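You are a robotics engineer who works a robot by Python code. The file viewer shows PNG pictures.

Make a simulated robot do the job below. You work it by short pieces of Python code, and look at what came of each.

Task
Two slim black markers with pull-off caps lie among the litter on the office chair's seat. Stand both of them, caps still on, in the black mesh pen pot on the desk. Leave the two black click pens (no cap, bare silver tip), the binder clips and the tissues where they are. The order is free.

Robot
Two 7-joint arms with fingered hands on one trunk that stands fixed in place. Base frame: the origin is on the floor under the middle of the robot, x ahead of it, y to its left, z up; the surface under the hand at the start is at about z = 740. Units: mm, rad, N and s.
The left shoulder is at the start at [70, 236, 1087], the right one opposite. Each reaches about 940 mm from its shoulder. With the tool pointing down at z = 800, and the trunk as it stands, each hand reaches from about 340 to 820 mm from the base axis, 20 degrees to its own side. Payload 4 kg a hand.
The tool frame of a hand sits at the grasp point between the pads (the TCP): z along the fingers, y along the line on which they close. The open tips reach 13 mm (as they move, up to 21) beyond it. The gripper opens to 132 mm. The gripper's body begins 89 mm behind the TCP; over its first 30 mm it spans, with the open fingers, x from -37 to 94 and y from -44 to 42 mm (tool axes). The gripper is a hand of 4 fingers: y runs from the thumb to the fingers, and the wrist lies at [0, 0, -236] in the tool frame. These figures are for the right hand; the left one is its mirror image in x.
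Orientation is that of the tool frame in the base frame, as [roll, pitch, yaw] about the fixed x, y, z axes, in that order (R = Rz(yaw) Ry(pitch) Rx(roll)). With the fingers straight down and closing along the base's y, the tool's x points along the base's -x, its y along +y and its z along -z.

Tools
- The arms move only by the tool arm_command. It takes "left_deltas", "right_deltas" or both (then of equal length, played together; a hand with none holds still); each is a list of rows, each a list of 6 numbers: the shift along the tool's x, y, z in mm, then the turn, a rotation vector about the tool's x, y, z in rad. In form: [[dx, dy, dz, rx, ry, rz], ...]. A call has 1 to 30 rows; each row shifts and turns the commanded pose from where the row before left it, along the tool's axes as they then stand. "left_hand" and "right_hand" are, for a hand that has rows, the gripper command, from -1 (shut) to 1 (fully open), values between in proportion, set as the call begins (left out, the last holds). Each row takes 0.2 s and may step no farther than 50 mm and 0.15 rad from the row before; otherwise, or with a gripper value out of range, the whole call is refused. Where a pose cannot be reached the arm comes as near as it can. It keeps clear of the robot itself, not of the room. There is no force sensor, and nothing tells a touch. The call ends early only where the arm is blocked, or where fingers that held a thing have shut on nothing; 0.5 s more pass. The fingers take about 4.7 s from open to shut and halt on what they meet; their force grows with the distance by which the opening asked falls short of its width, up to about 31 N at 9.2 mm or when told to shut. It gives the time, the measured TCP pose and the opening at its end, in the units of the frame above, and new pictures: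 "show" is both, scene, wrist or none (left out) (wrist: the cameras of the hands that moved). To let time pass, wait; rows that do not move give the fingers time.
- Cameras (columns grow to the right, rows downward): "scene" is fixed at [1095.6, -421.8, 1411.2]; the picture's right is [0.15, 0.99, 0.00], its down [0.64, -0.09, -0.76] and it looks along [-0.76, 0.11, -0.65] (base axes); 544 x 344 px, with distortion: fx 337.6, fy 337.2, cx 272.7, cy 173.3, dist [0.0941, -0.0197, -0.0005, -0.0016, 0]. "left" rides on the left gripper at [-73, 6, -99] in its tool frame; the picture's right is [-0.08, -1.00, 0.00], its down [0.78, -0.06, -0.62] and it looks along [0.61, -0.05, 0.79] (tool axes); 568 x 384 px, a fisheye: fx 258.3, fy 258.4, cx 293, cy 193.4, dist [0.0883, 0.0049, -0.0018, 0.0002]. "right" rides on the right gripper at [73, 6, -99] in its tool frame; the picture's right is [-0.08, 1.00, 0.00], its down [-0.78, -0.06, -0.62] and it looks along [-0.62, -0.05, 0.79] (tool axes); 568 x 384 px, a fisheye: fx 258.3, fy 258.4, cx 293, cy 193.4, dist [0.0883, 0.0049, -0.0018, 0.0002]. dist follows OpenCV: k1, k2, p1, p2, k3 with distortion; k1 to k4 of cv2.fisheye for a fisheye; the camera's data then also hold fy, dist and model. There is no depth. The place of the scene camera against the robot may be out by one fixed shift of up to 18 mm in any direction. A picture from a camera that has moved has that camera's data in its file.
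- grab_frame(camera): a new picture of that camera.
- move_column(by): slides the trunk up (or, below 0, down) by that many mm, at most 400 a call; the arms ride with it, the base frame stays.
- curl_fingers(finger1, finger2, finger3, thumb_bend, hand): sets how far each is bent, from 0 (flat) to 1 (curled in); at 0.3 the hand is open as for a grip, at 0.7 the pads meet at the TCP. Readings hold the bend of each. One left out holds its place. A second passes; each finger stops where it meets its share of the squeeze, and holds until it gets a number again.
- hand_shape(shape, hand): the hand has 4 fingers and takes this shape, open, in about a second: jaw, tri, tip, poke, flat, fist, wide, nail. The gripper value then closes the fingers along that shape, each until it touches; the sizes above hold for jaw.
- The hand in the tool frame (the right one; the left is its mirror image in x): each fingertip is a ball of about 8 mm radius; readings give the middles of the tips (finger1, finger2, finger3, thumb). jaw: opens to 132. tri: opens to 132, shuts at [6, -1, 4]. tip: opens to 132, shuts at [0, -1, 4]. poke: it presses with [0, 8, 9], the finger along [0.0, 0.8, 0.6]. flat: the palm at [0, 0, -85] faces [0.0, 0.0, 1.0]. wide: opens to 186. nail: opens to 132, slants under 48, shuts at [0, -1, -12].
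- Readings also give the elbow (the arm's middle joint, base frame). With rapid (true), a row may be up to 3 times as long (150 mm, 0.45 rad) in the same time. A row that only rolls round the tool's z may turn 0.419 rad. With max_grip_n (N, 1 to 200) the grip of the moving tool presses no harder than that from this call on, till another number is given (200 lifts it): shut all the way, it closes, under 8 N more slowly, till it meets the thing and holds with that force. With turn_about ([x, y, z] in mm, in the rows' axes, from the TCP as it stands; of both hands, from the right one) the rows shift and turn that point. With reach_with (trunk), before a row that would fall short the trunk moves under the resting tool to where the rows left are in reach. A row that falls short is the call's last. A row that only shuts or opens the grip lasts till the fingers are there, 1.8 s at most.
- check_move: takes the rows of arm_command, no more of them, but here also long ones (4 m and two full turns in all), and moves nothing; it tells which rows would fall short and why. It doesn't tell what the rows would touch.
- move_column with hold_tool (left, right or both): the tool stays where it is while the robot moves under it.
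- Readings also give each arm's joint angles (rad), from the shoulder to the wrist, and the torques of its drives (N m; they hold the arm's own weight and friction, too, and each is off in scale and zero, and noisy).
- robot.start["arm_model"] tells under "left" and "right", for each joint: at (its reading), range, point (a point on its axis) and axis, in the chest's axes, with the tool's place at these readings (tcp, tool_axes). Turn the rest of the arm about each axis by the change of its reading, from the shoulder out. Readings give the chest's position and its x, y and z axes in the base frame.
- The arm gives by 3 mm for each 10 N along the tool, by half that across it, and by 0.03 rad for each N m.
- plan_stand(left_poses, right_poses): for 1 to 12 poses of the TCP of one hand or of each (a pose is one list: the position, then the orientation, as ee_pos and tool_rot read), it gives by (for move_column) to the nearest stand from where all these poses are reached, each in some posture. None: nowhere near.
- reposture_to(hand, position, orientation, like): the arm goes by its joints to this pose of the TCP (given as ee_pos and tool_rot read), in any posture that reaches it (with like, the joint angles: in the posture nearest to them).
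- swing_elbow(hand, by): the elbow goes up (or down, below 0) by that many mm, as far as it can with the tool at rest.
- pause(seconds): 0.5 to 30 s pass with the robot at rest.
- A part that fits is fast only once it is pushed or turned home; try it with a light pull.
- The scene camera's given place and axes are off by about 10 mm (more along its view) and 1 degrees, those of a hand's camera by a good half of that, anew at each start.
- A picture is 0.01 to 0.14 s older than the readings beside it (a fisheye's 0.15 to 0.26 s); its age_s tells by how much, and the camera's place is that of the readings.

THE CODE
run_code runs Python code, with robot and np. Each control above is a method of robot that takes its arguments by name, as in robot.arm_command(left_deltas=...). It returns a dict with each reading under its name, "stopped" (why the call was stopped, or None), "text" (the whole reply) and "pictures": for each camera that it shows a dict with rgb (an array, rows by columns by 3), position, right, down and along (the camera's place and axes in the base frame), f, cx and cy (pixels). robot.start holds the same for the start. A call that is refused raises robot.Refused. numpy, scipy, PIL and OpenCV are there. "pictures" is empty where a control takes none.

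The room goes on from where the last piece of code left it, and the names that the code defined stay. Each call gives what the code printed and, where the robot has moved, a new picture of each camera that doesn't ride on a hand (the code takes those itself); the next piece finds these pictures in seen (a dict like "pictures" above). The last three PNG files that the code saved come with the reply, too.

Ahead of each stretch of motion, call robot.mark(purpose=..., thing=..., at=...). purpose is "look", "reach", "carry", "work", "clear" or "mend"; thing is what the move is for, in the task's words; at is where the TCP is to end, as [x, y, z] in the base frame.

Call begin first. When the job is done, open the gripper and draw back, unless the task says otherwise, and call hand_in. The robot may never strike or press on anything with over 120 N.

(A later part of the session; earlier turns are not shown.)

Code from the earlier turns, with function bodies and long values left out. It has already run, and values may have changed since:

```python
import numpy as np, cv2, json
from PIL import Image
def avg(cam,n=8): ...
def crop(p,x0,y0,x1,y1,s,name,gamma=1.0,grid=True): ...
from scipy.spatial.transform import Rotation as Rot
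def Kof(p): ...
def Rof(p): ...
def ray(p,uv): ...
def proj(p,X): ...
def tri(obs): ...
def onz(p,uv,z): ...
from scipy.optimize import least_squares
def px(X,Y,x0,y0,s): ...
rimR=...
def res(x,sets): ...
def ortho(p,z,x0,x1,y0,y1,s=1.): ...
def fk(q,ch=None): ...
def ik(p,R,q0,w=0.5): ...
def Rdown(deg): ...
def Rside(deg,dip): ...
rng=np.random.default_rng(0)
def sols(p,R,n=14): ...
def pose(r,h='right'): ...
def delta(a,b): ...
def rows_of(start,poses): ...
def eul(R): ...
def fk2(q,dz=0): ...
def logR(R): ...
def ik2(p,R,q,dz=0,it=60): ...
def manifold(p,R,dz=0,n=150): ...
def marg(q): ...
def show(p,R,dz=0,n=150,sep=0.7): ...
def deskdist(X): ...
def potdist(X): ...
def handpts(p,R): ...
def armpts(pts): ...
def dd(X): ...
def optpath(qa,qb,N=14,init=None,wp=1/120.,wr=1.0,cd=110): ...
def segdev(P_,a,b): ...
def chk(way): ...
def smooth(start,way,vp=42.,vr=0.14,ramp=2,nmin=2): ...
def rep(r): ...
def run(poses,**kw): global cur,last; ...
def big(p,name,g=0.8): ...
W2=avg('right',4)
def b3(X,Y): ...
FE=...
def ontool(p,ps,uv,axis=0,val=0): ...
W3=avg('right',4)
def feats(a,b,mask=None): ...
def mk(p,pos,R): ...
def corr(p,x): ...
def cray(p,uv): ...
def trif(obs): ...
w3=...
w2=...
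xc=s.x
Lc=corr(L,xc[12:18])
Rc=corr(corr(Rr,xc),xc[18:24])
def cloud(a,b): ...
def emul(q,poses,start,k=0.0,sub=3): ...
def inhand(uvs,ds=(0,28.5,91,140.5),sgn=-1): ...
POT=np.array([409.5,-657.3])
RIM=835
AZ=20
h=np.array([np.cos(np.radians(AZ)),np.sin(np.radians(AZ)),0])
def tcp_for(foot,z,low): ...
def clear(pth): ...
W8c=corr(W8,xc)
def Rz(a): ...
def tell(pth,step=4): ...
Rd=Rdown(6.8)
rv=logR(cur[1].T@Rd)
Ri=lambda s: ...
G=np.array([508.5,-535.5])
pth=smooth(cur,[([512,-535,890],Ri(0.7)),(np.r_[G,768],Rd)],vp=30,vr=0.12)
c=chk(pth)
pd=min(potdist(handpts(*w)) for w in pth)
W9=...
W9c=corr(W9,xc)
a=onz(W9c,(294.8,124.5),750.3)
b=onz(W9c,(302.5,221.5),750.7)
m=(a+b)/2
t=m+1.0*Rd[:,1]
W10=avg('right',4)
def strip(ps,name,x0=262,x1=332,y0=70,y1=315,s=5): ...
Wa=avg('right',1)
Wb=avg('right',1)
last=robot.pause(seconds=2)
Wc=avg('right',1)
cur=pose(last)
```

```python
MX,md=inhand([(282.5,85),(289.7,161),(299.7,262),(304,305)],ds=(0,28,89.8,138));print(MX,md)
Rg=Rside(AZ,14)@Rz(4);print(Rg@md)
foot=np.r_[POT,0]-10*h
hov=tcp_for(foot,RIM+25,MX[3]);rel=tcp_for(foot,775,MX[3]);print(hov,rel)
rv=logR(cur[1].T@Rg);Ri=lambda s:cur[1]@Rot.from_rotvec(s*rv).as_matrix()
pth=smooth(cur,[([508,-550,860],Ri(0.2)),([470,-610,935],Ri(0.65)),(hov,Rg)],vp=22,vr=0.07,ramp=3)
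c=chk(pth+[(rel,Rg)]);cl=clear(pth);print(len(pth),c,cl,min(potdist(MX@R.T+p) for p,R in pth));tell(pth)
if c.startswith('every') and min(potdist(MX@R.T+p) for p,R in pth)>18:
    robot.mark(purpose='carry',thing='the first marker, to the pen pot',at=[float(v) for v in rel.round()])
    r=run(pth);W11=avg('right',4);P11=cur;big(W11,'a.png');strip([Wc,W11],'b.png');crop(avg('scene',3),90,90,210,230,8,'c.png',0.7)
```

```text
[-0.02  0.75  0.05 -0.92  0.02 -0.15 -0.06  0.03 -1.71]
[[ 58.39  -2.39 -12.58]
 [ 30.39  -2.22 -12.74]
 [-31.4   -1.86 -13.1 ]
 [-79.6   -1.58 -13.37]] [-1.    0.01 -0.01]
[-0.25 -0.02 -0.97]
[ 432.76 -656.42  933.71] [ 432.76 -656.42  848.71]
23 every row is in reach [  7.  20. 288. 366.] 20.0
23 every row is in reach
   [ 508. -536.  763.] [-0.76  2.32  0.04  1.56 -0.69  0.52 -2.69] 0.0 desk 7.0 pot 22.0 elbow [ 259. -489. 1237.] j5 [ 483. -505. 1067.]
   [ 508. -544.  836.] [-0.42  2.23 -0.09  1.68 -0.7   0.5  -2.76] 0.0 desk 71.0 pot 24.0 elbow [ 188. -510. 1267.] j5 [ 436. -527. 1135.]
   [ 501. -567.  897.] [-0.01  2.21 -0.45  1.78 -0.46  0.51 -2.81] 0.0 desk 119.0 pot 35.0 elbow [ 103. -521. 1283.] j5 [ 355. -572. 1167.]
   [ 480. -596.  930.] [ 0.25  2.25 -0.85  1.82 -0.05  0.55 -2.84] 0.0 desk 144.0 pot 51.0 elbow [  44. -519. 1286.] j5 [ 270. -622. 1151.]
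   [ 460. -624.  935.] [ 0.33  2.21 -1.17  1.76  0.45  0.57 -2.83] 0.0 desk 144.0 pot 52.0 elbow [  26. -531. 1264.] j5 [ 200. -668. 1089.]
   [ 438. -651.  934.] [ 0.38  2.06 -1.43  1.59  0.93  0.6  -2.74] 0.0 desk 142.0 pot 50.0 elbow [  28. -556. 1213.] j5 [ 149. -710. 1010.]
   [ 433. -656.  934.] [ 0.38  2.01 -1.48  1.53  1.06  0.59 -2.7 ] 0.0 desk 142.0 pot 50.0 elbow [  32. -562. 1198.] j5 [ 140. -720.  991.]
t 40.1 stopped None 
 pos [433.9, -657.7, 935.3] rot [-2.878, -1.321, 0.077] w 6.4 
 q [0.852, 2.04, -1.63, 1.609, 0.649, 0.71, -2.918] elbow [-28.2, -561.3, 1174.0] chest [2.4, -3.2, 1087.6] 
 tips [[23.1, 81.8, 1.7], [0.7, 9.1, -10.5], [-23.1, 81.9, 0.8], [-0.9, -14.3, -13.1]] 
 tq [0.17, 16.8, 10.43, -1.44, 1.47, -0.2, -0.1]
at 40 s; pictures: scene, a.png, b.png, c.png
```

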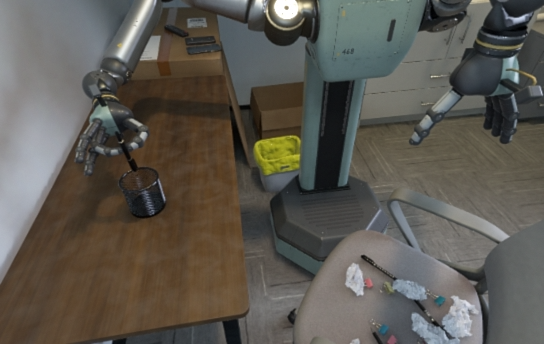

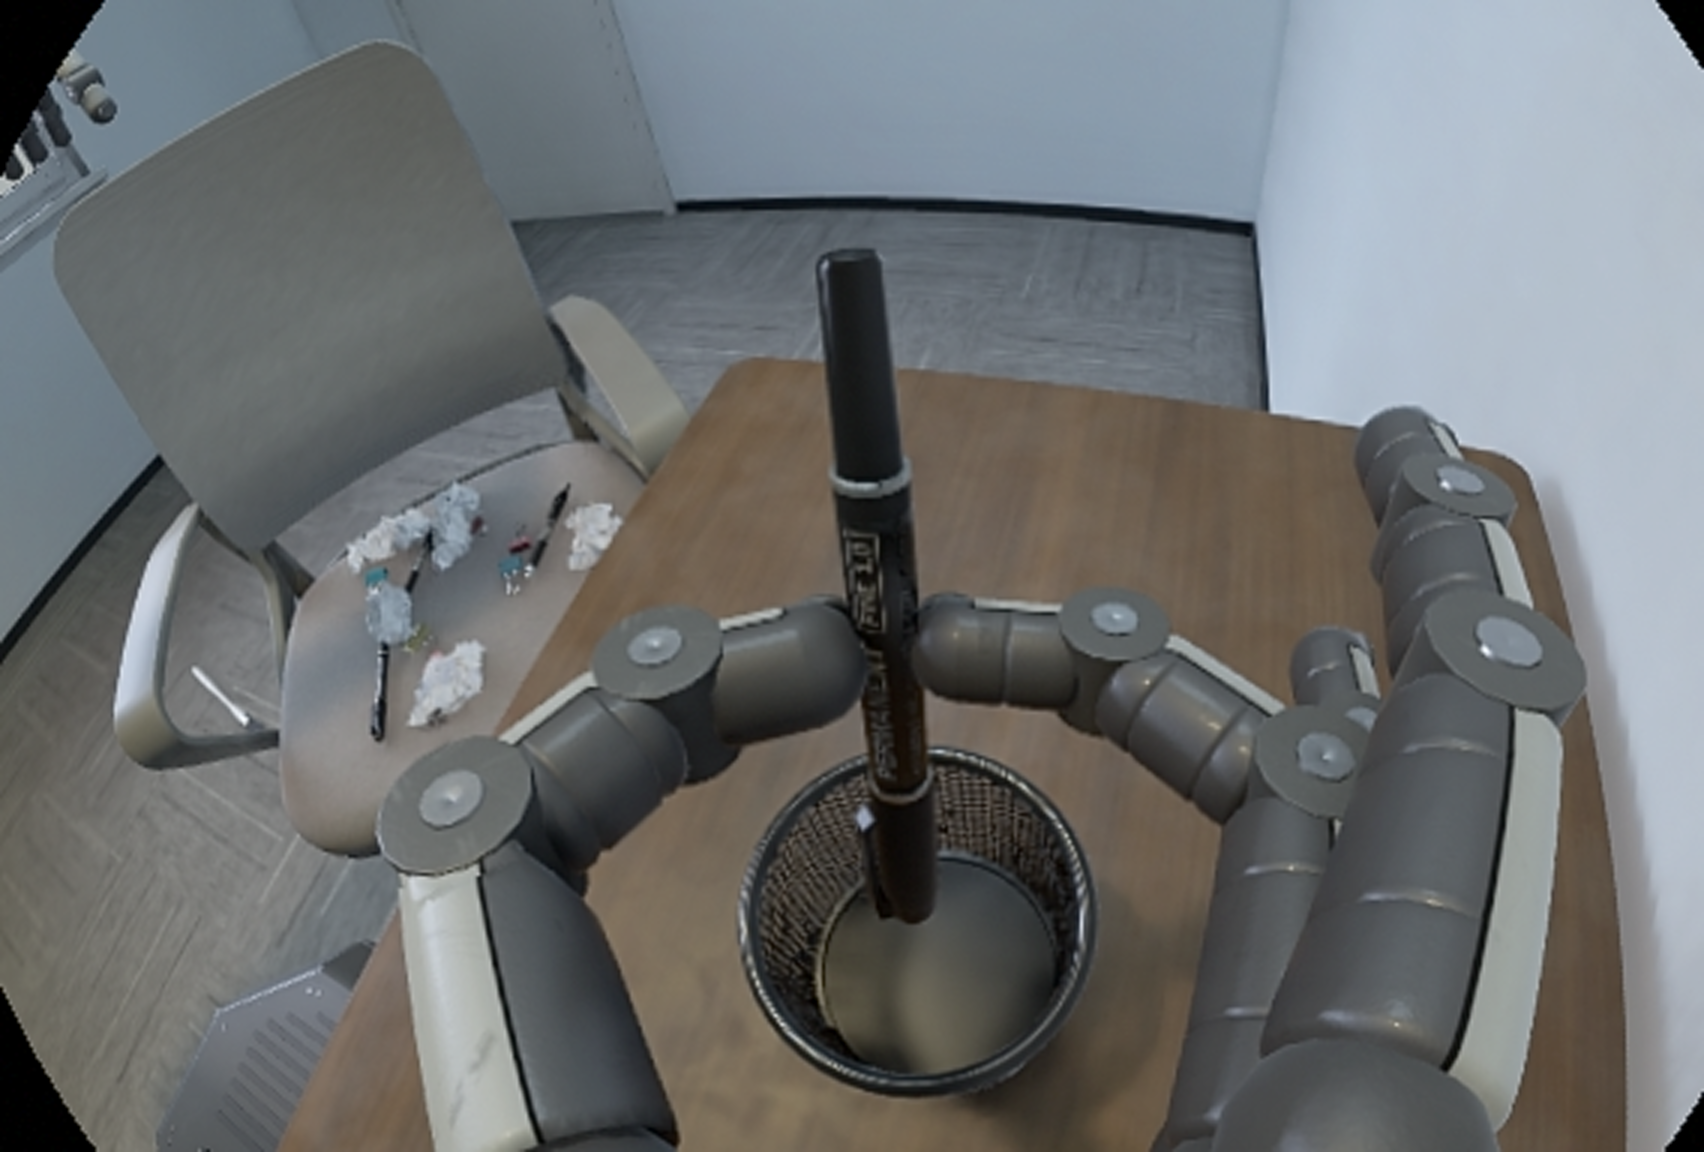

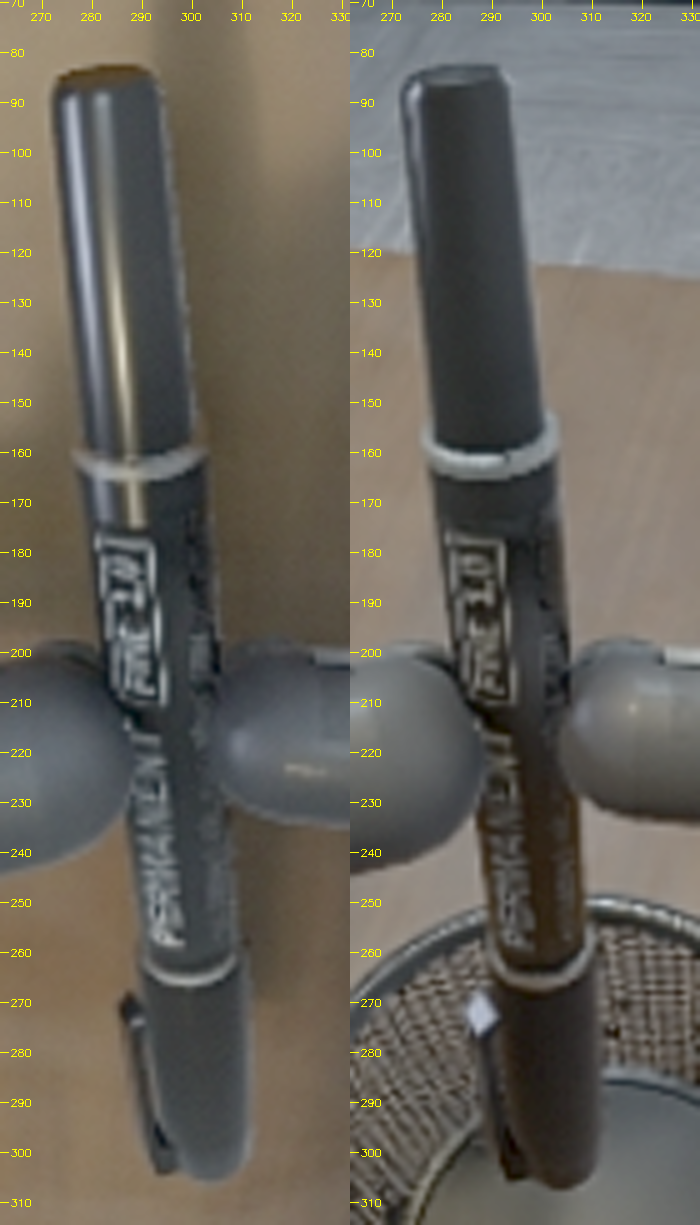

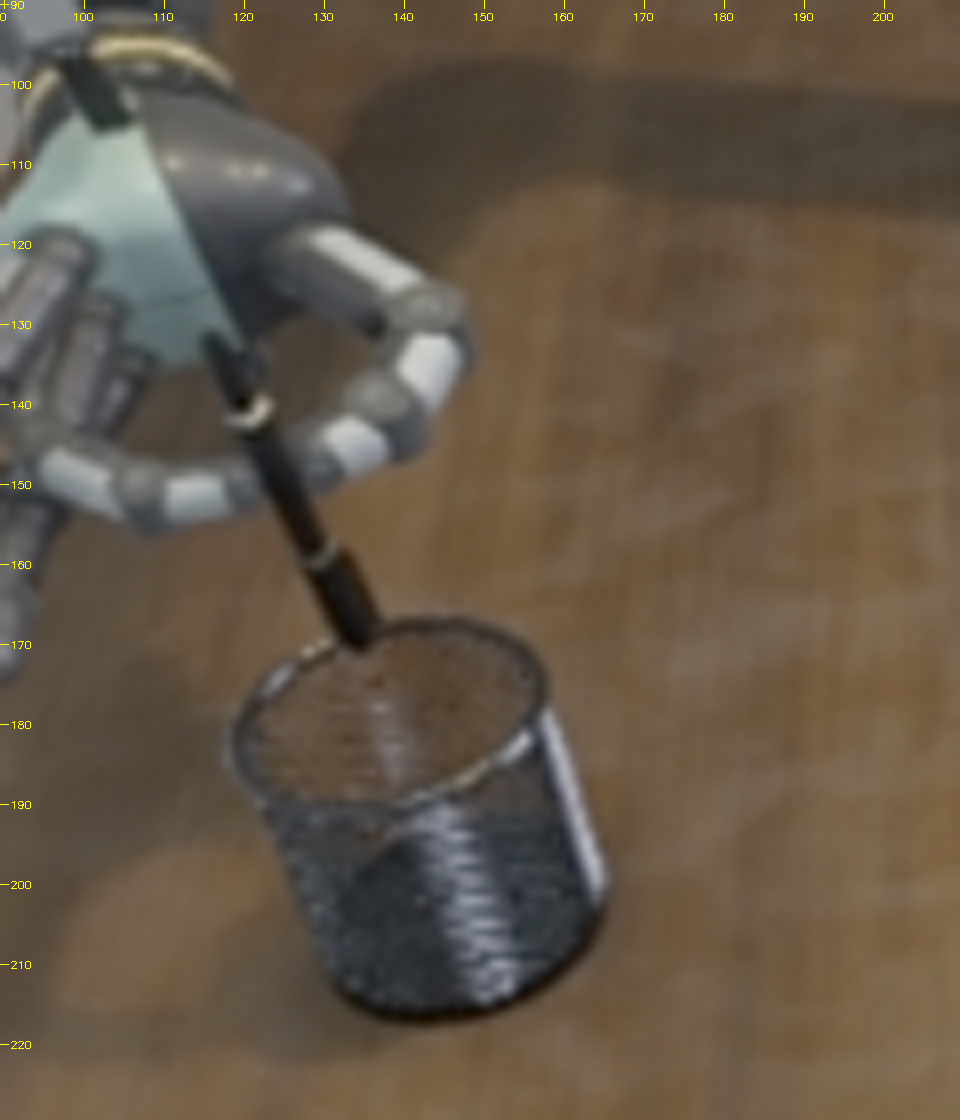

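```python
W11c=corr(W11,xc)
rimW=[b3(*q) for q in [(745,920),(770,830),(850,768),(945,752),(1020,785),(1075,860),(1090,930),(1060,1020),(990,1075),(930,1088),(850,1068),(775,1000)]]
f=least_squares(res,[410,-650,840,45,740,42],args=(lambda x:[(Rc,rimR,x[2],x[3]),(W11c,rimW,x[2],x[3])],));print('pot',f.x[:4],np.std(f.fun))
POT=f.x[:2].copy();RIM=max(f.x[2],834)
side=np.array([-h[1],h[0],0])
rel=tcp_for(np.r_[POT,0]-8*h+5*side,RIM-56,MX[3]);print(rel)
if np.linalg.norm(POT-[409.5,-657.3])<8 and RIM<843:
    r=run(smooth(cur,[(rel,Rg)],vp=16));W12=avg('right',2);big(W12,'a.png')
    if not r['stopped']:
        robot.mark(purpose='clear',thing='the first marker',at=[float(v) for v in (rel+[0,0,90]).round()])
        last=robot.arm_command(right_deltas=[[0]*6],right_hand=-0.64);rep(last);cur=pose(last)
        W13=avg('right',2);big(W13,'b.png');crop(avg('scene',3),90,120,210,230,8,'c.png',0.7)
```

```text
pot [ 408.11 -656.98  836.59   43.61] 1.0172246402195764
[ 431.54 -650.72  854.3 ]
t 42.0 stopped None 
 pos [430.2, -648.7, 853.0] rot [-2.868, -1.311, 0.067] w 6.4 
 q [0.871, 1.897, -1.836, 1.531, 0.803, 0.656, -2.958] elbow [2.5, -573.9, 1135.0] chest [2.4, -3.2, 1087.6] 
 tips [[23.1, 81.8, 1.7], [0.7, 9.1, -10.5], [-23.1, 81.9, 0.8], [-0.9, -14.3, -13.1]] 
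 tq [0.5, 16.86, 9.06, -1.13, 1.48, -0.22, -0.13]
t 43.7 stopped None 
 pos [430.2, -648.7, 852.9] rot [-2.866, -1.31, 0.065] w 23.8 
 q [0.871, 1.899, -1.834, 1.531, 0.801, 0.658, -2.958] elbow [-1.6, -573.5, 1134.4] chest [2.5, -3.2, 1087.6] 
 tips [[23.1, 100.3, -11.2], [-0.6, 19.7, -10.4], [-22.4, 102.6, -11.9], [-0.8, -21.8, -11.8]] 
 tq [1.05, 17.32, 8.89, -1.29, 1.52, -0.11, -0.09]
at 44 s; pictures: scene, a.png, b.png, c.png
```

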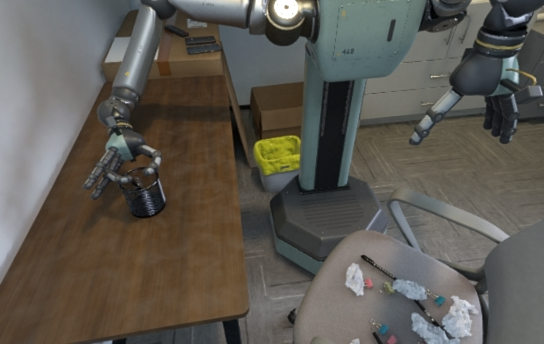

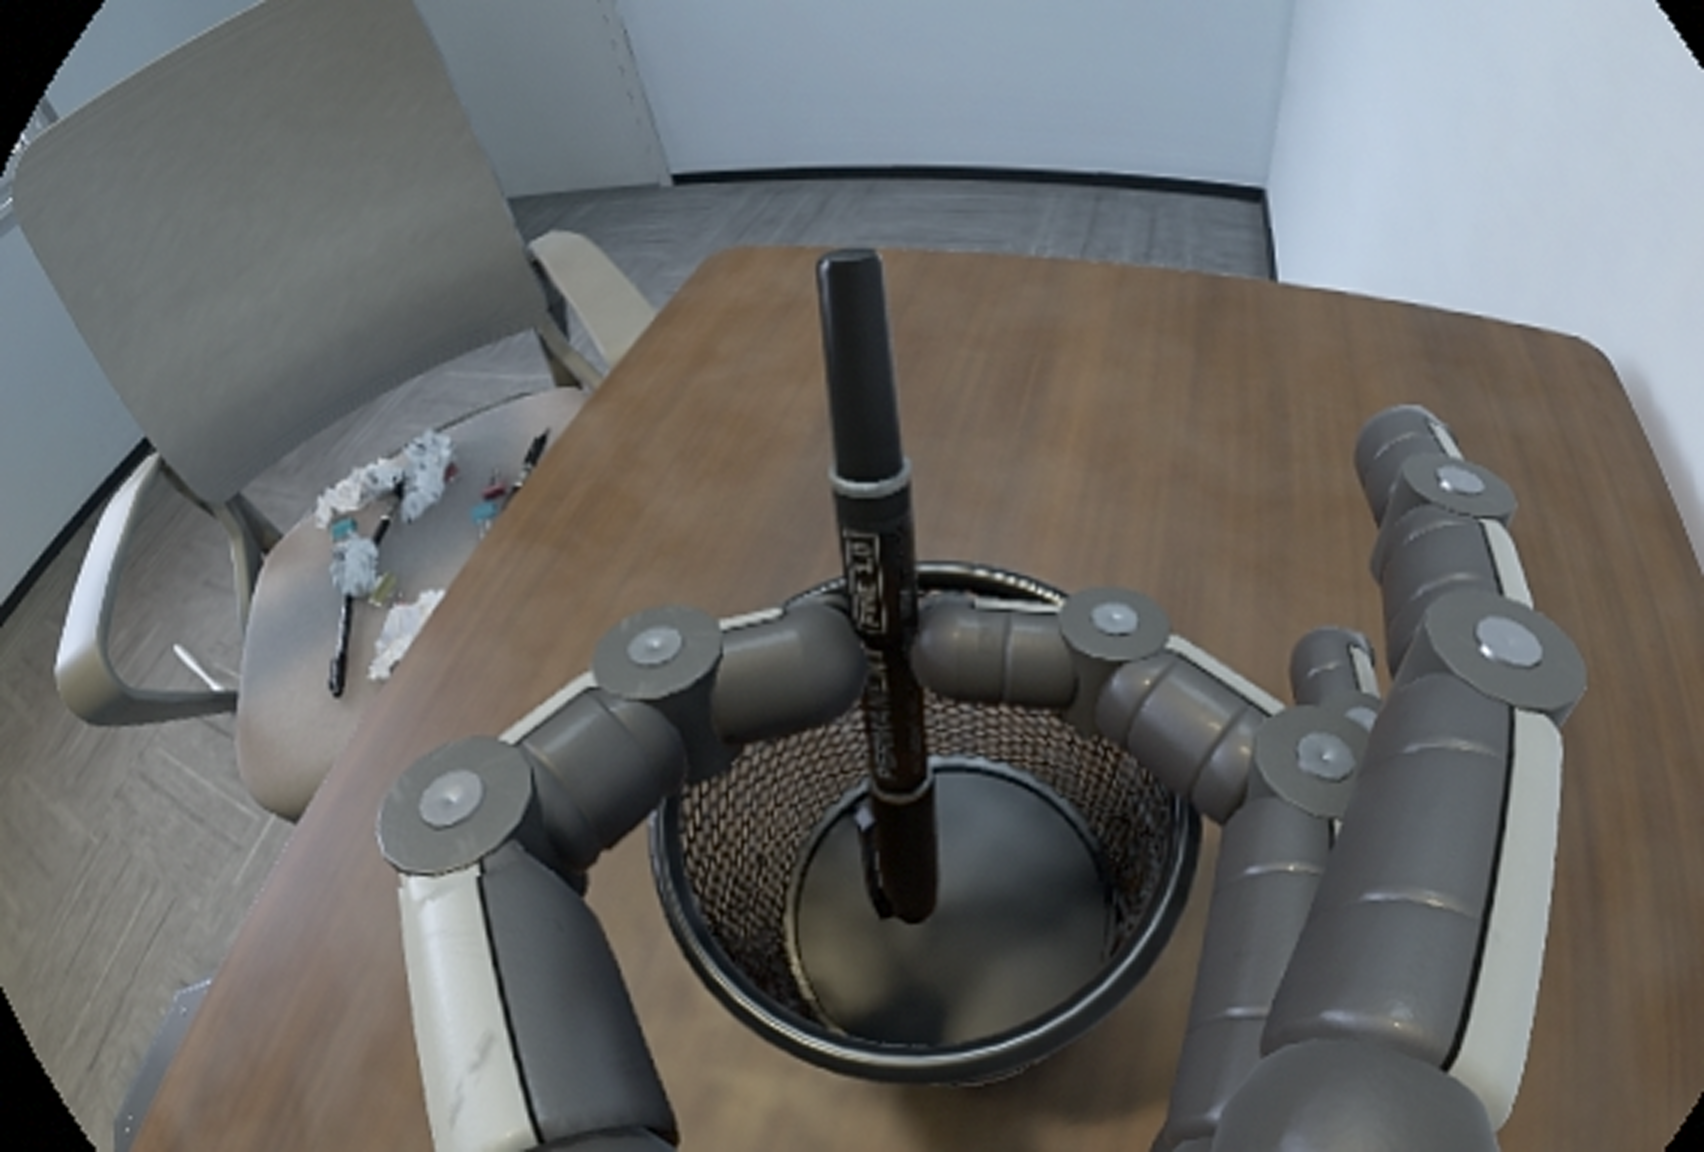

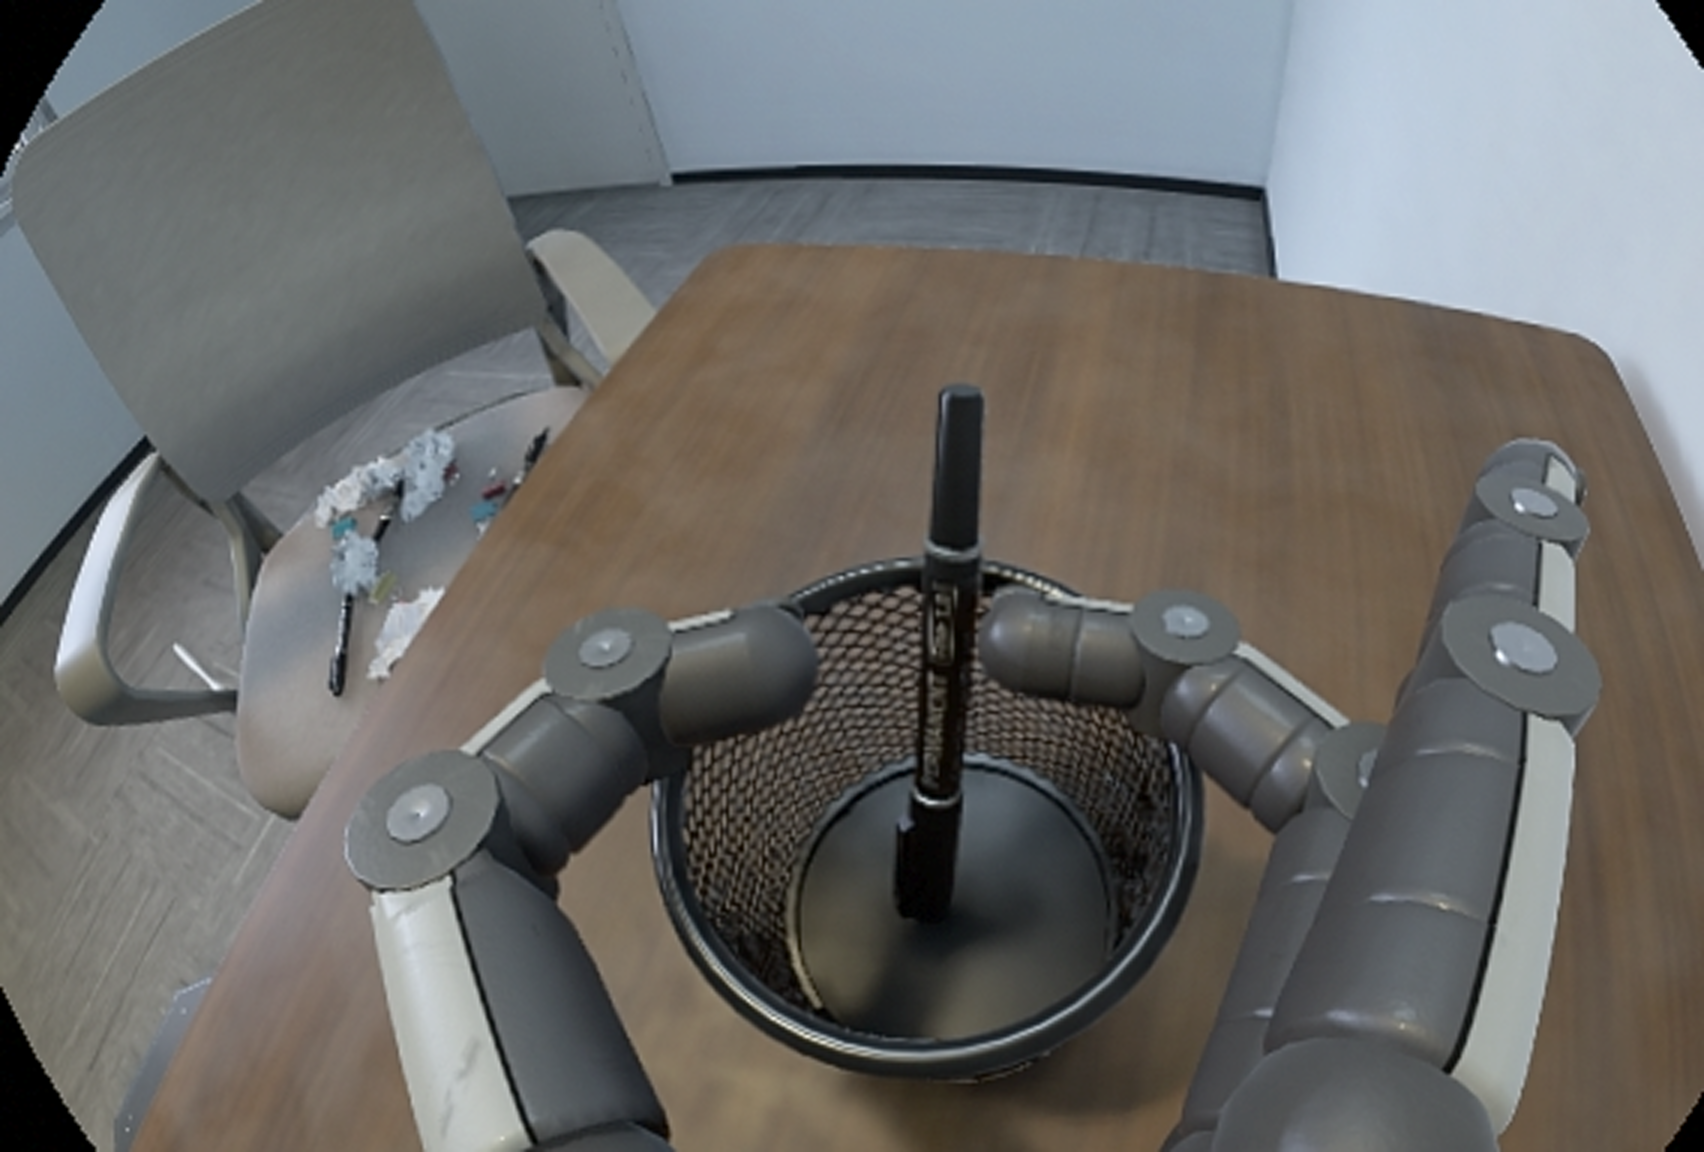

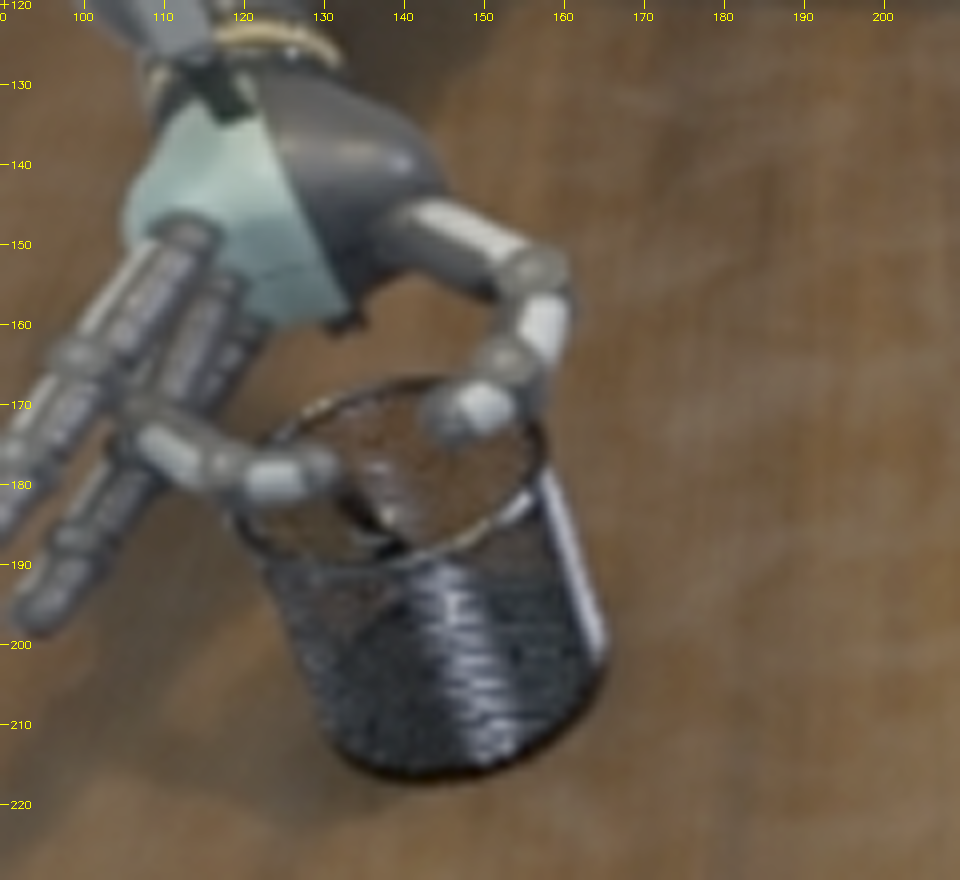

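```python
obs={'B cap':[(W9c,b3(124,320)),(W11c,b3(377,738)),(corr(W2,xc),w2['B cap'])],
'B ring cap':[(W9c,b3(80,270)),(W11c,b3(380,703))],
'B ring thin':[(W9c,b3(22,206)),(W11c,b3(384,655)),(corr(W2,xc),w2['B ring thin']),(corr(W3,xc),w3['B ring thin'])]}
BX={k:trif(v+[(Lc,FE[k][1]),(Rc,FE[k][2])]) for k,v in obs.items()};print(BX)
GB=(BX['B ring cap']*0.55+BX['B ring thin']*0.45);d=BX['B cap']-BX['B ring thin'];yawB=np.degrees(np.arctan2(d[1],d[0]))%360;print(GB,yawB)
RB=Rdown(yawB);arm1=np.vstack([np.linspace([375,75,670],[600,260,680],20),np.linspace([375,75,650],[450,130,460],8),[[400,50,660],[350,86,620]]])
Ra=Rg;Rb=Rside(10,30)@Rz(25);Rc_=Rside(10,50)@Rz(85);Rd_=Rside(15,72)@Rz(135)
for R in (Ra,Rb,Rc_,Rd_,RB): print(R[:,0],R[:,2])
pth=smooth(cur,[([425,-645,935],Ra),([460,-540,975],Rb),([535,-320,905],Rc_),([535,-110,690],Rd_),(np.r_[GB[:2],505],RB)],vp=42,vr=0.14)
MX0=MX.copy();MX=np.zeros((1,3))
print(clear(pth[4:]),min(np.linalg.norm(handpts(*w)[:,None]-arm1[None],axis=2).min() for w in pth));tell(pth+[(np.r_[GB[:2],456],RB)],3)
```

```text
{'B cap': array([469.02, -46.72, 472.31]), 'B ring cap': array([506.8 , -15.6 , 468.69]), 'B ring thin': array([557.63,  22.43, 468.61])}
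[529.68   1.51 468.65] 217.96694604509867
[0.25 0.02 0.97] [ 0.91  0.33 -0.24]
[ 0.52 -0.34  0.78] [ 0.85  0.15 -0.5 ]
[ 0.24 -0.97  0.06] [ 0.63  0.11 -0.77]
[-0.47 -0.86 -0.22] [ 0.3   0.08 -0.95]
[-0.79 -0.62  0.  ] [ 0.  0. -1.]
[ 91.  55. 188. 114.] 26.048453768146825
29 right hand would fall short: row 11, 12, 13, 14, 15, 16 (row 11: joint 1, 2 at its end (1 is at the shoulder); short by 23.0 mm and 0.052 rad; another posture of the arm reaches the last pose; with reach_with the robot looks for a
   [ 428. -649.  869.] [ 0.79  1.92 -1.77  1.53  0.84  0.66 -2.91] 0.0 desk 78.0 pot 0.0 elbow [   5. -571. 1146.] j5 [ 139. -704.  936.]
   [ 435. -612.  961.] [ 0.5   2.21 -1.42  1.85  0.71  0.5  -2.74] 0.0 desk 158.0 pot 66.0 elbow [ -10. -531. 1249.] j5 [ 145. -659. 1052.]
   [ 463. -533.  975.] [ 0.42  2.41 -1.09  2.18  0.3   0.21 -2.37] 0.0 desk 153.0 pot 55.0 elbow [ -12. -487. 1311.] j5 [ 194. -562. 1133.]
   [ 495. -457.  962.] [ 0.41  2.31 -0.7   2.29 -0.18  0.05 -1.83] 0.0 desk 129.0 pot 96.0 elbow [   9. -505. 1297.] j5 [ 258. -487. 1167.]
   [ 528. -370.  929.] [ 0.07  2.15 -0.19  2.32 -0.48 -0.11 -1.21] 0.0 desk 102.0 pot 164.0 elbow [  91. -528. 1275.] j5 [ 321. -411. 1162.]
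   [ 535. -277.  877.] [-0.44  2.28  0.29  2.34 -0.58 -0.24 -0.52] 0.0 desk 108.0 pot 263.0 elbow [ 200. -491. 1286.] j5 [ 366. -319. 1137.]
   [ 535. -188.  788.] [-0.93  2.48  0.68  2.22 -0.73 -0.3   0.03] 0.0 desk 169.0 pot 323.0 elbow [ 317. -433. 1237.] j5 [ 415. -225. 1074.]
   [ 535. -110.  690.] [-1.15  2.57  0.84  1.97 -0.79 -0.25  0.39] 0.36 desk 214.0 pot 408.0 elbow [ 360. -404. 1190.] j5 [ 470. -192. 1041.]
   [533. -41. 586.] [-1.15  2.57  0.81  1.79 -0.74 -0.14  0.7 ] 0.99 desk 280.0 pot 494.0 elbow [ 360. -405. 1190.] j5 [ 517. -218. 1049.]
   [530.   2. 505.] [-1.15  2.57  0.77  1.68 -0.67 -0.06  0.88] 1.41 desk 322.0 pot 535.0 elbow [ 359. -405. 1189.] j5 [ 540. -242. 1048.]
   [530.   2. 456.] [-1.15  2.57  0.72  1.69 -0.61 -0.12  0.87] 1.62 desk 322.0 pot 535.0 elbow [ 359. -406. 1187.] j5 [ 536. -250. 1033.]
at 44 s; pictures: scene
```

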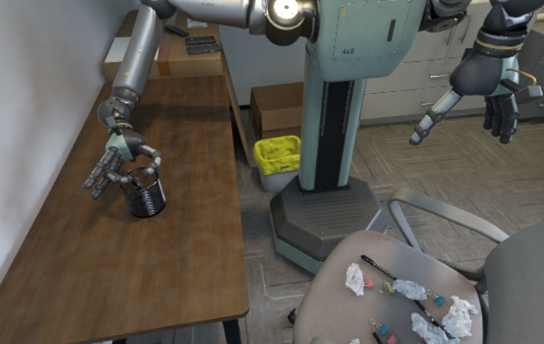

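```python
import time
def mkpath(x):
    return smooth(cur,[([425,-645,935],Rg),([460+x[0],-540,965],Rside(x[1],x[2])@Rz(x[3])),([535+x[4],-320,895],Rside(x[5],x[6])@Rz(x[7])),([540+x[4]/4,-125,690],Rside(x[8],x[9])@Rz(x[10])),(np.r_[GB[:2],505],RB)],vp=42,vr=0.14)
res_=[];t0=time.time()
while time.time()-t0<40:
    x=rng.uniform([0,-10,5,10,0,-25,5,50,-5,45,110],[80,40,45,70,110,40,60,130,38,75,175])
    p_=mkpath(x);E=emul(last['right_joint angles'],p_,cur,0.1,sub=1)
    if E[-1][0][0]>0.5 and max(e for q,e in E)<0.05: res_.append((len(p_),np.abs(np.diff([q for q,e in E],axis=0)).sum(),min(marg(q) for q,e in E[4:]),x))
res_.sort(key=lambda a:a[0]+a[1]);print(len(res_))
for a in res_[:6]:
    p_=mkpath(a[3]);print(a,chk(p_[1::2]+[(np.r_[GB[:2],456],RB)]))
ims=[]
for p in (Lc,Rc,W11c):
    im=ortho(p,464,360,640,-100,200,2)
    for q in [[23,102,0],[-23,102,0],[0,0,0],[0,-50,0]]:
        X=RB@q+GB;cv2.circle(im,(int((200-X[1])*2),int((640-X[0])*2)),18,(255,0,0),1)
    ims.append(im)
Image.fromarray(np.hstack(ims)).save('a.png')
```

```text
541
(28, np.float64(12.729622824827656), np.float64(0.17578307766881318), array([ 70.42,   4.96,   5.24,  36.13,  56.45,   6.18,  29.61,  77.07,  32.92,  63.87, 137.92])) every row is in reach
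(28, np.float64(13.35046180887473), np.float64(0.09623492062092476), array([ 48.15,  14.39,  10.44,  42.4 ,  24.09,   5.51,  27.79,  83.13,  18.35,  47.41, 139.65])) every row is in reach
(30, np.float64(11.955299265100857), np.float64(0.15308364095407945), array([ 23.69,  18.51,   8.97,  37.51, 104.82,  22.79,  16.14,  75.64,  23.6 ,  51.01, 124.05])) every row is in reach
(28, np.float64(14.088857992964115), np.float64(0.0011797722733251081), array([ 24.68,   0.67,  12.96,  32.5 ,  29.  ,  23.83,  26.19,  82.45,   9.31,  64.29, 110.83])) every row is in reach
(28, np.float64(14.12575446540606), np.float64(0.028047876781174486), array([ 35.7 ,  11.95,   6.99,  34.  ,  89.68,  11.12,  48.39,  64.  ,  25.66,  61.97, 133.07])) every row is in reach
(30, np.float64(12.20359056613194), np.float64(0.20619083905282287), array([ 58.58,  25.76,   7.17,  55.77,  74.51,  17.48,  23.47, 105.25,  28.28,  55.06, 149.78])) every row is in reach
at 44 s; pictures: scene, a.png
```

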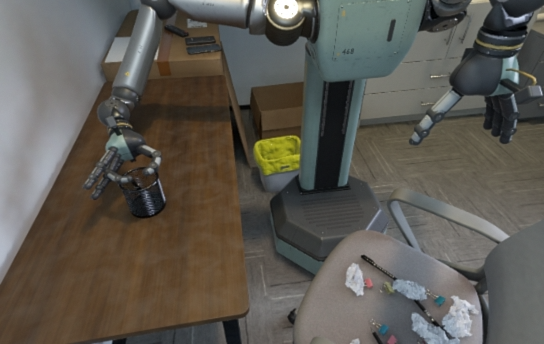

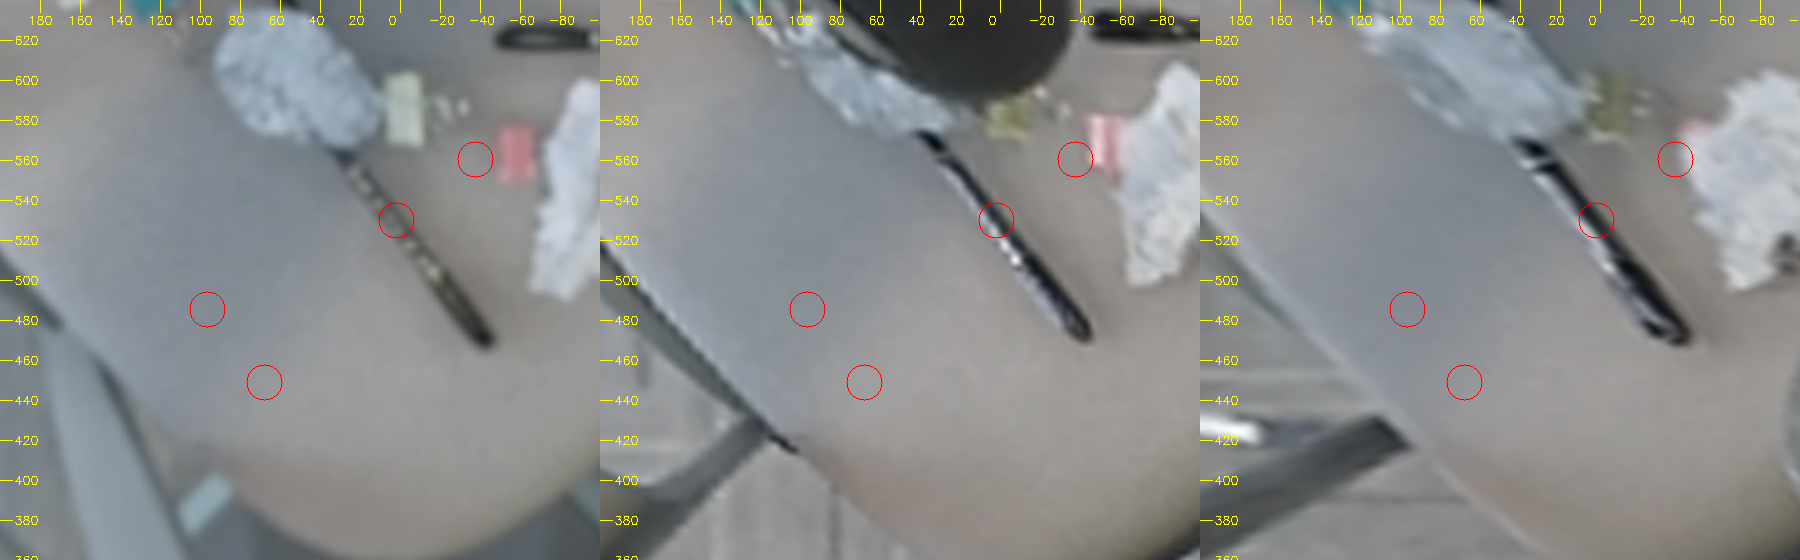

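```python
GB=(BX['B ring cap']+BX['B ring thin'])/2
pth=smooth(cur,[([425,-645,940],Rg),([510,-530,980],Rside(10,8)@Rz(35)),([605,-320,900],Rside(12,24)@Rz(77)),([560,-130,690],Rside(28,57)@Rz(132)),(np.r_[GB[:2]+1.5*RB[:2,1],500],RB)],vp=42,vr=0.14)
top=np.array([[468,-645,870]])
md_=lambda O:min(np.linalg.norm(handpts(*w)[:,None]-O[None],axis=2).min() for w in pth[3:])
c=chk(pth[1::2]+[(np.r_[GB[:2],456],RB)]);c2=chk(pth[:30]);cl=clear(pth);print(len(pth),c,c2,cl,md_(top),md_(arm1),min(potdist(handpts(*w)) for w in pth[3:]))
if c.startswith('every') and c2.startswith('every') and cl[0]>60 and cl[2]>60 and cl[3]>90 and md_(top)>35 and len(pth)<=30:
    robot.mark(purpose='reach',thing='the second slim black marker, its end under a tissue',at=[float(GB[0].round()),float(GB[1].round()),460])
    r=run(pth,right_hand=-0.66,max_grip_n=200);W14=avg('right',4);P14=cur;big(W14,'a.png');crop(W14,240,190,380,310,9,'b.png',0.6)
```

```text
28 every row is in reach every row is in reach [ 66.   0. 152. 136.] 30.07008100531768 26.692527544103356 56.07238876813301
at 44 s; pictures: scene
```

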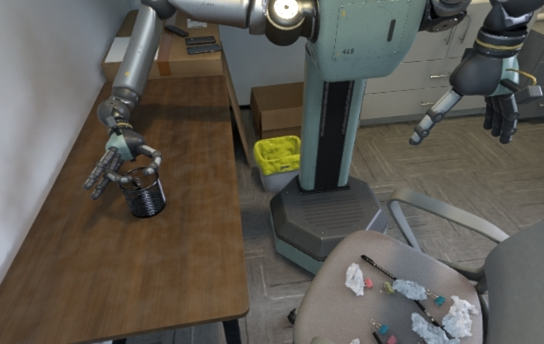

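```python
pth=smooth(cur,[([425,-645,945],Rg),([508,-525,995],Rside(10,8)@Rz(32)),([605,-320,905],Rside(12,24)@Rz(77)),([560,-130,690],Rside(28,57)@Rz(132)),(np.r_[GB[:2]+1.5*RB[:2,1],500],RB)],vp=42,vr=0.14)
c=chk(pth[1::2]+[(np.r_[GB[:2],456],RB)]);c2=chk(pth[:30]);cl=clear(pth);print(len(pth),c,c2,cl,md_(top),md_(arm1))
if c.startswith('every') and c2.startswith('every') and cl[0]>60 and cl[2]>60 and cl[3]>90 and md_(top)>35 and len(pth)<=30:
    robot.mark(purpose='reach',thing='the second slim black marker, its end under a tissue',at=[float(GB[0].round()),float(GB[1].round()),460])
    r=run(pth,right_hand=-0.66,max_grip_n=200);W14=avg('right',4);P14=cur;big(W14,'a.png');crop(W14,240,190,380,310,9,'b.png',0.6)
```

```text
28 every row is in reach every row is in reach [ 69.   0. 152. 136.] 45.33159693887568 26.5869753161093
t 50.3 stopped None 
 pos [531.8, 2.4, 497.7] rot [-3.137, -0.004, -2.478] w 23.0 
 q [0.929, 0.012, -1.286, 0.829, -1.265, -0.635, -0.042] elbow [354.9, -209.6, 889.5] chest [4.0, -0.5, 1087.6] 
 tips [[23.0, 101.9, -11.7], [-0.1, 18.8, -10.8], [-22.4, 102.6, -11.9], [0.8, -20.3, -13.2]] 
 tq [17.21, -4.41, 6.77, 3.64, 0.06, 0.08, -0.05]
at 50 s; pictures: scene, a.png, b.png
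```

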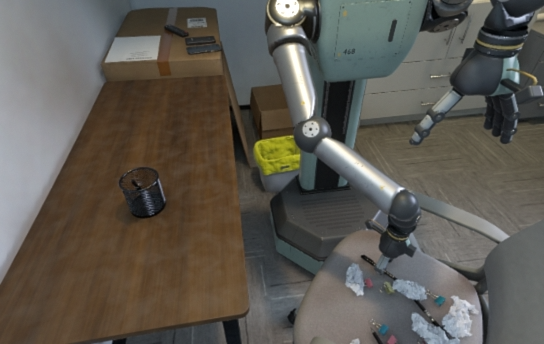

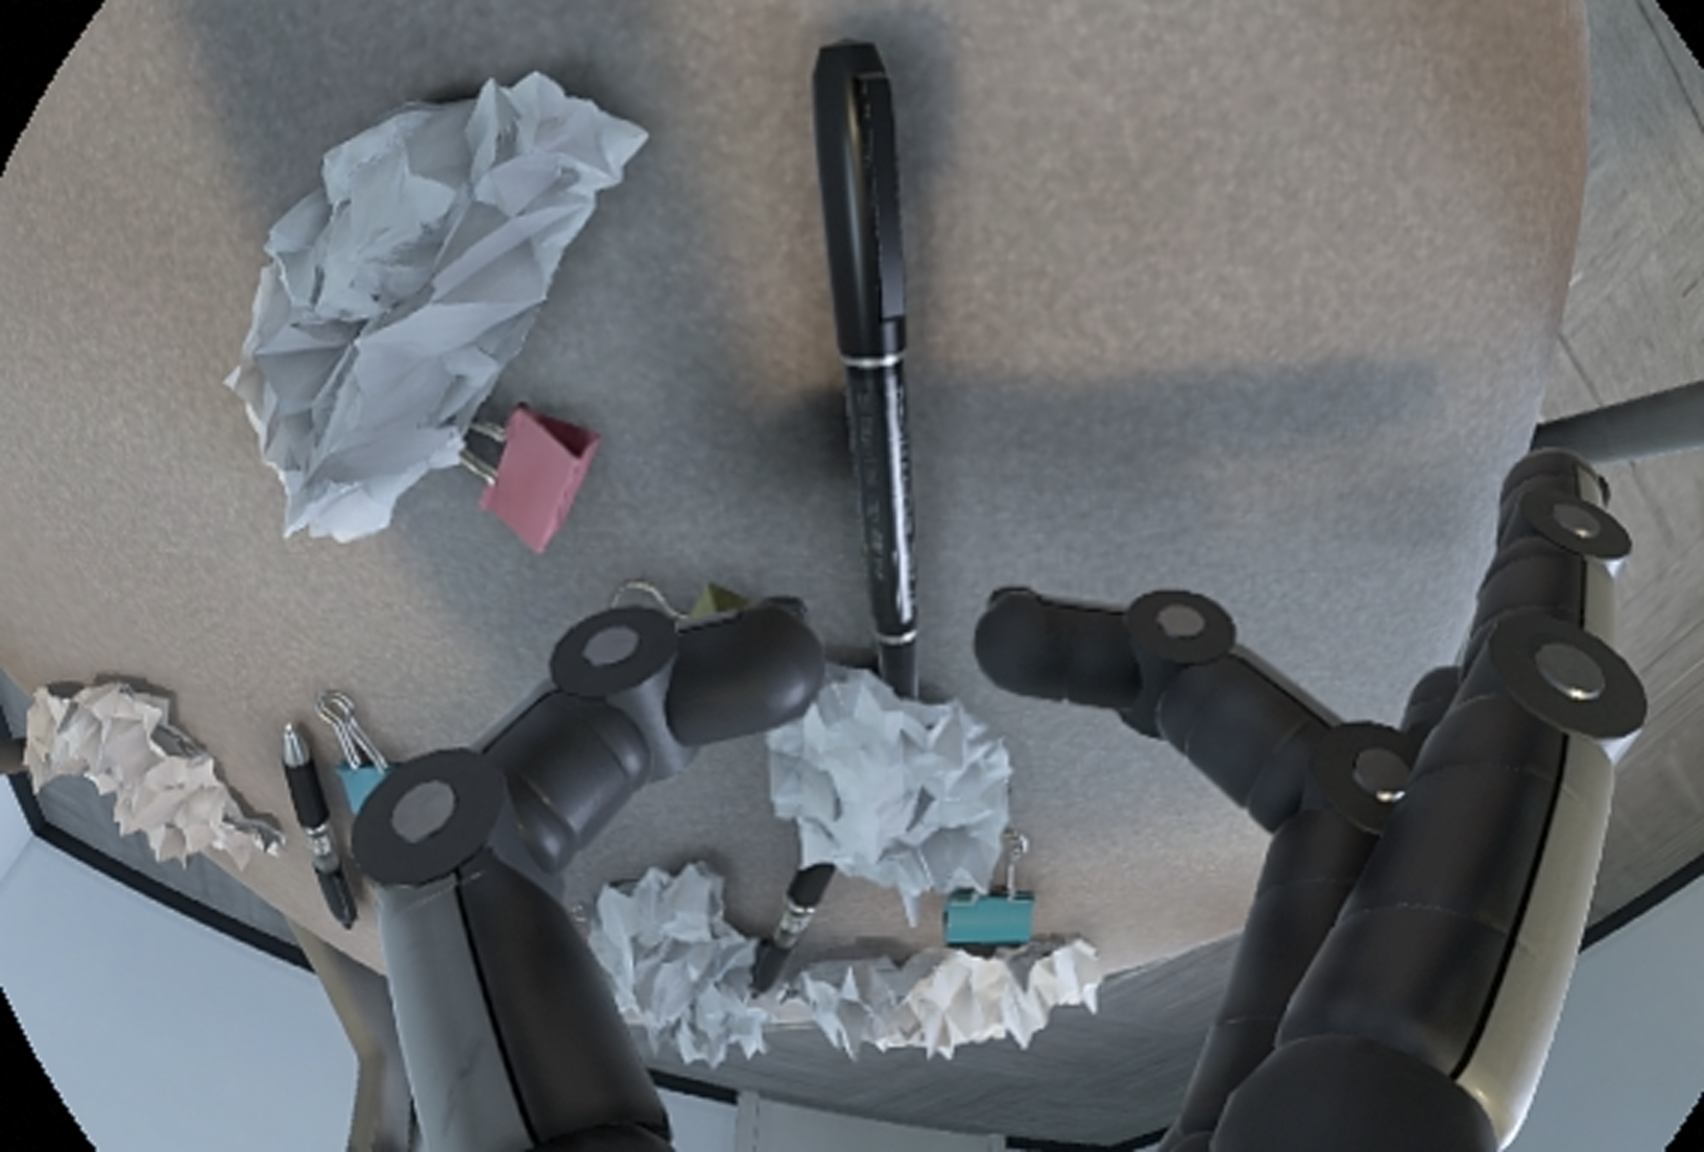

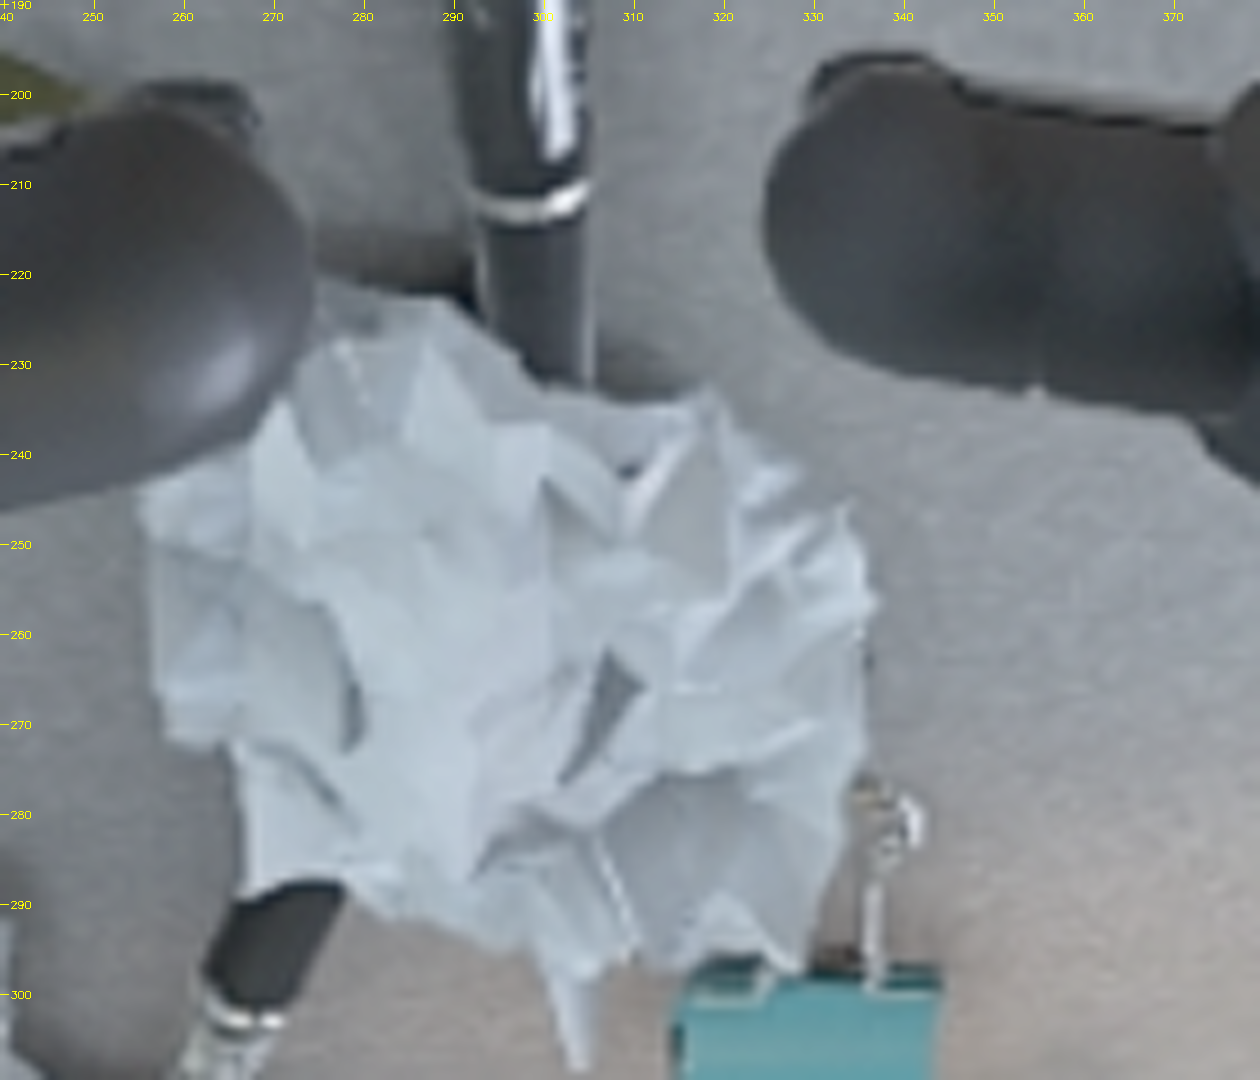

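```python
W14c=corr(W14,xc)
print(tri([(W14c,(298.3,213.2)),(W11c,b3(384,655)),(Rc,FE['B ring thin'][2]),(Lc,FE['B ring thin'][1])]),tri([(W14c,b3(871,361)),(W9c,b3(80,270)),(W11c,b3(380,703))]))
a=onz(W14c,b3(871.5,361),473);b=onz(W14c,(298.3,213.2),473);print(a,b,np.linalg.norm(a-b),np.degrees(np.arctan2(*(a-b)[1::-1]))%360)
m=(a+b)/2
for nm,q,z in [('pink corner',(600,437),466),('pink top',(585,462),475),('pink near top',(541,552),475),('pink back',(481,508),468),('yellow',(711,583),468),('yellow2',(750,603),470),('y handle',(635,582),472),('tissue',(865,668),478),('white',(462,455),475)]:
    print(nm,(RB.T@(onz(W14c,b3(*q),z)-m))[:2])
print(m,cur[1].T@(m-cur[0]),P14[1].T@(W14['position']-P14[0]))
```

```text
(array([556.7,  21.3, 470.7]), [2.4, 2.3, 2.0, 1.4]) (array([507. , -19.4, 470.5]), [1.9, 1.3, 3.2])
[508.1 -20.2 473. ] [556.5  18.2 473. ] 61.7828455155636 218.4280773456841
pink corner [ 17.78 -52.85]
pink top [ 17.48 -52.96]
pink near top [ -1.36 -68.16]
pink back [  5.74 -82.29]
yellow [-16.73 -37.41]
yellow2 [-20.96 -29.55]
y handle [-12.39 -51.91]
tissue [-33.42  -6.42]
white [ 21.5  -76.96]
[532.3  -1.  473. ] [ 1.6  -2.87 24.72] [ 74.38   5.1  -97.93]
at 50 s; pictures: none, as the robot has not moved
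```

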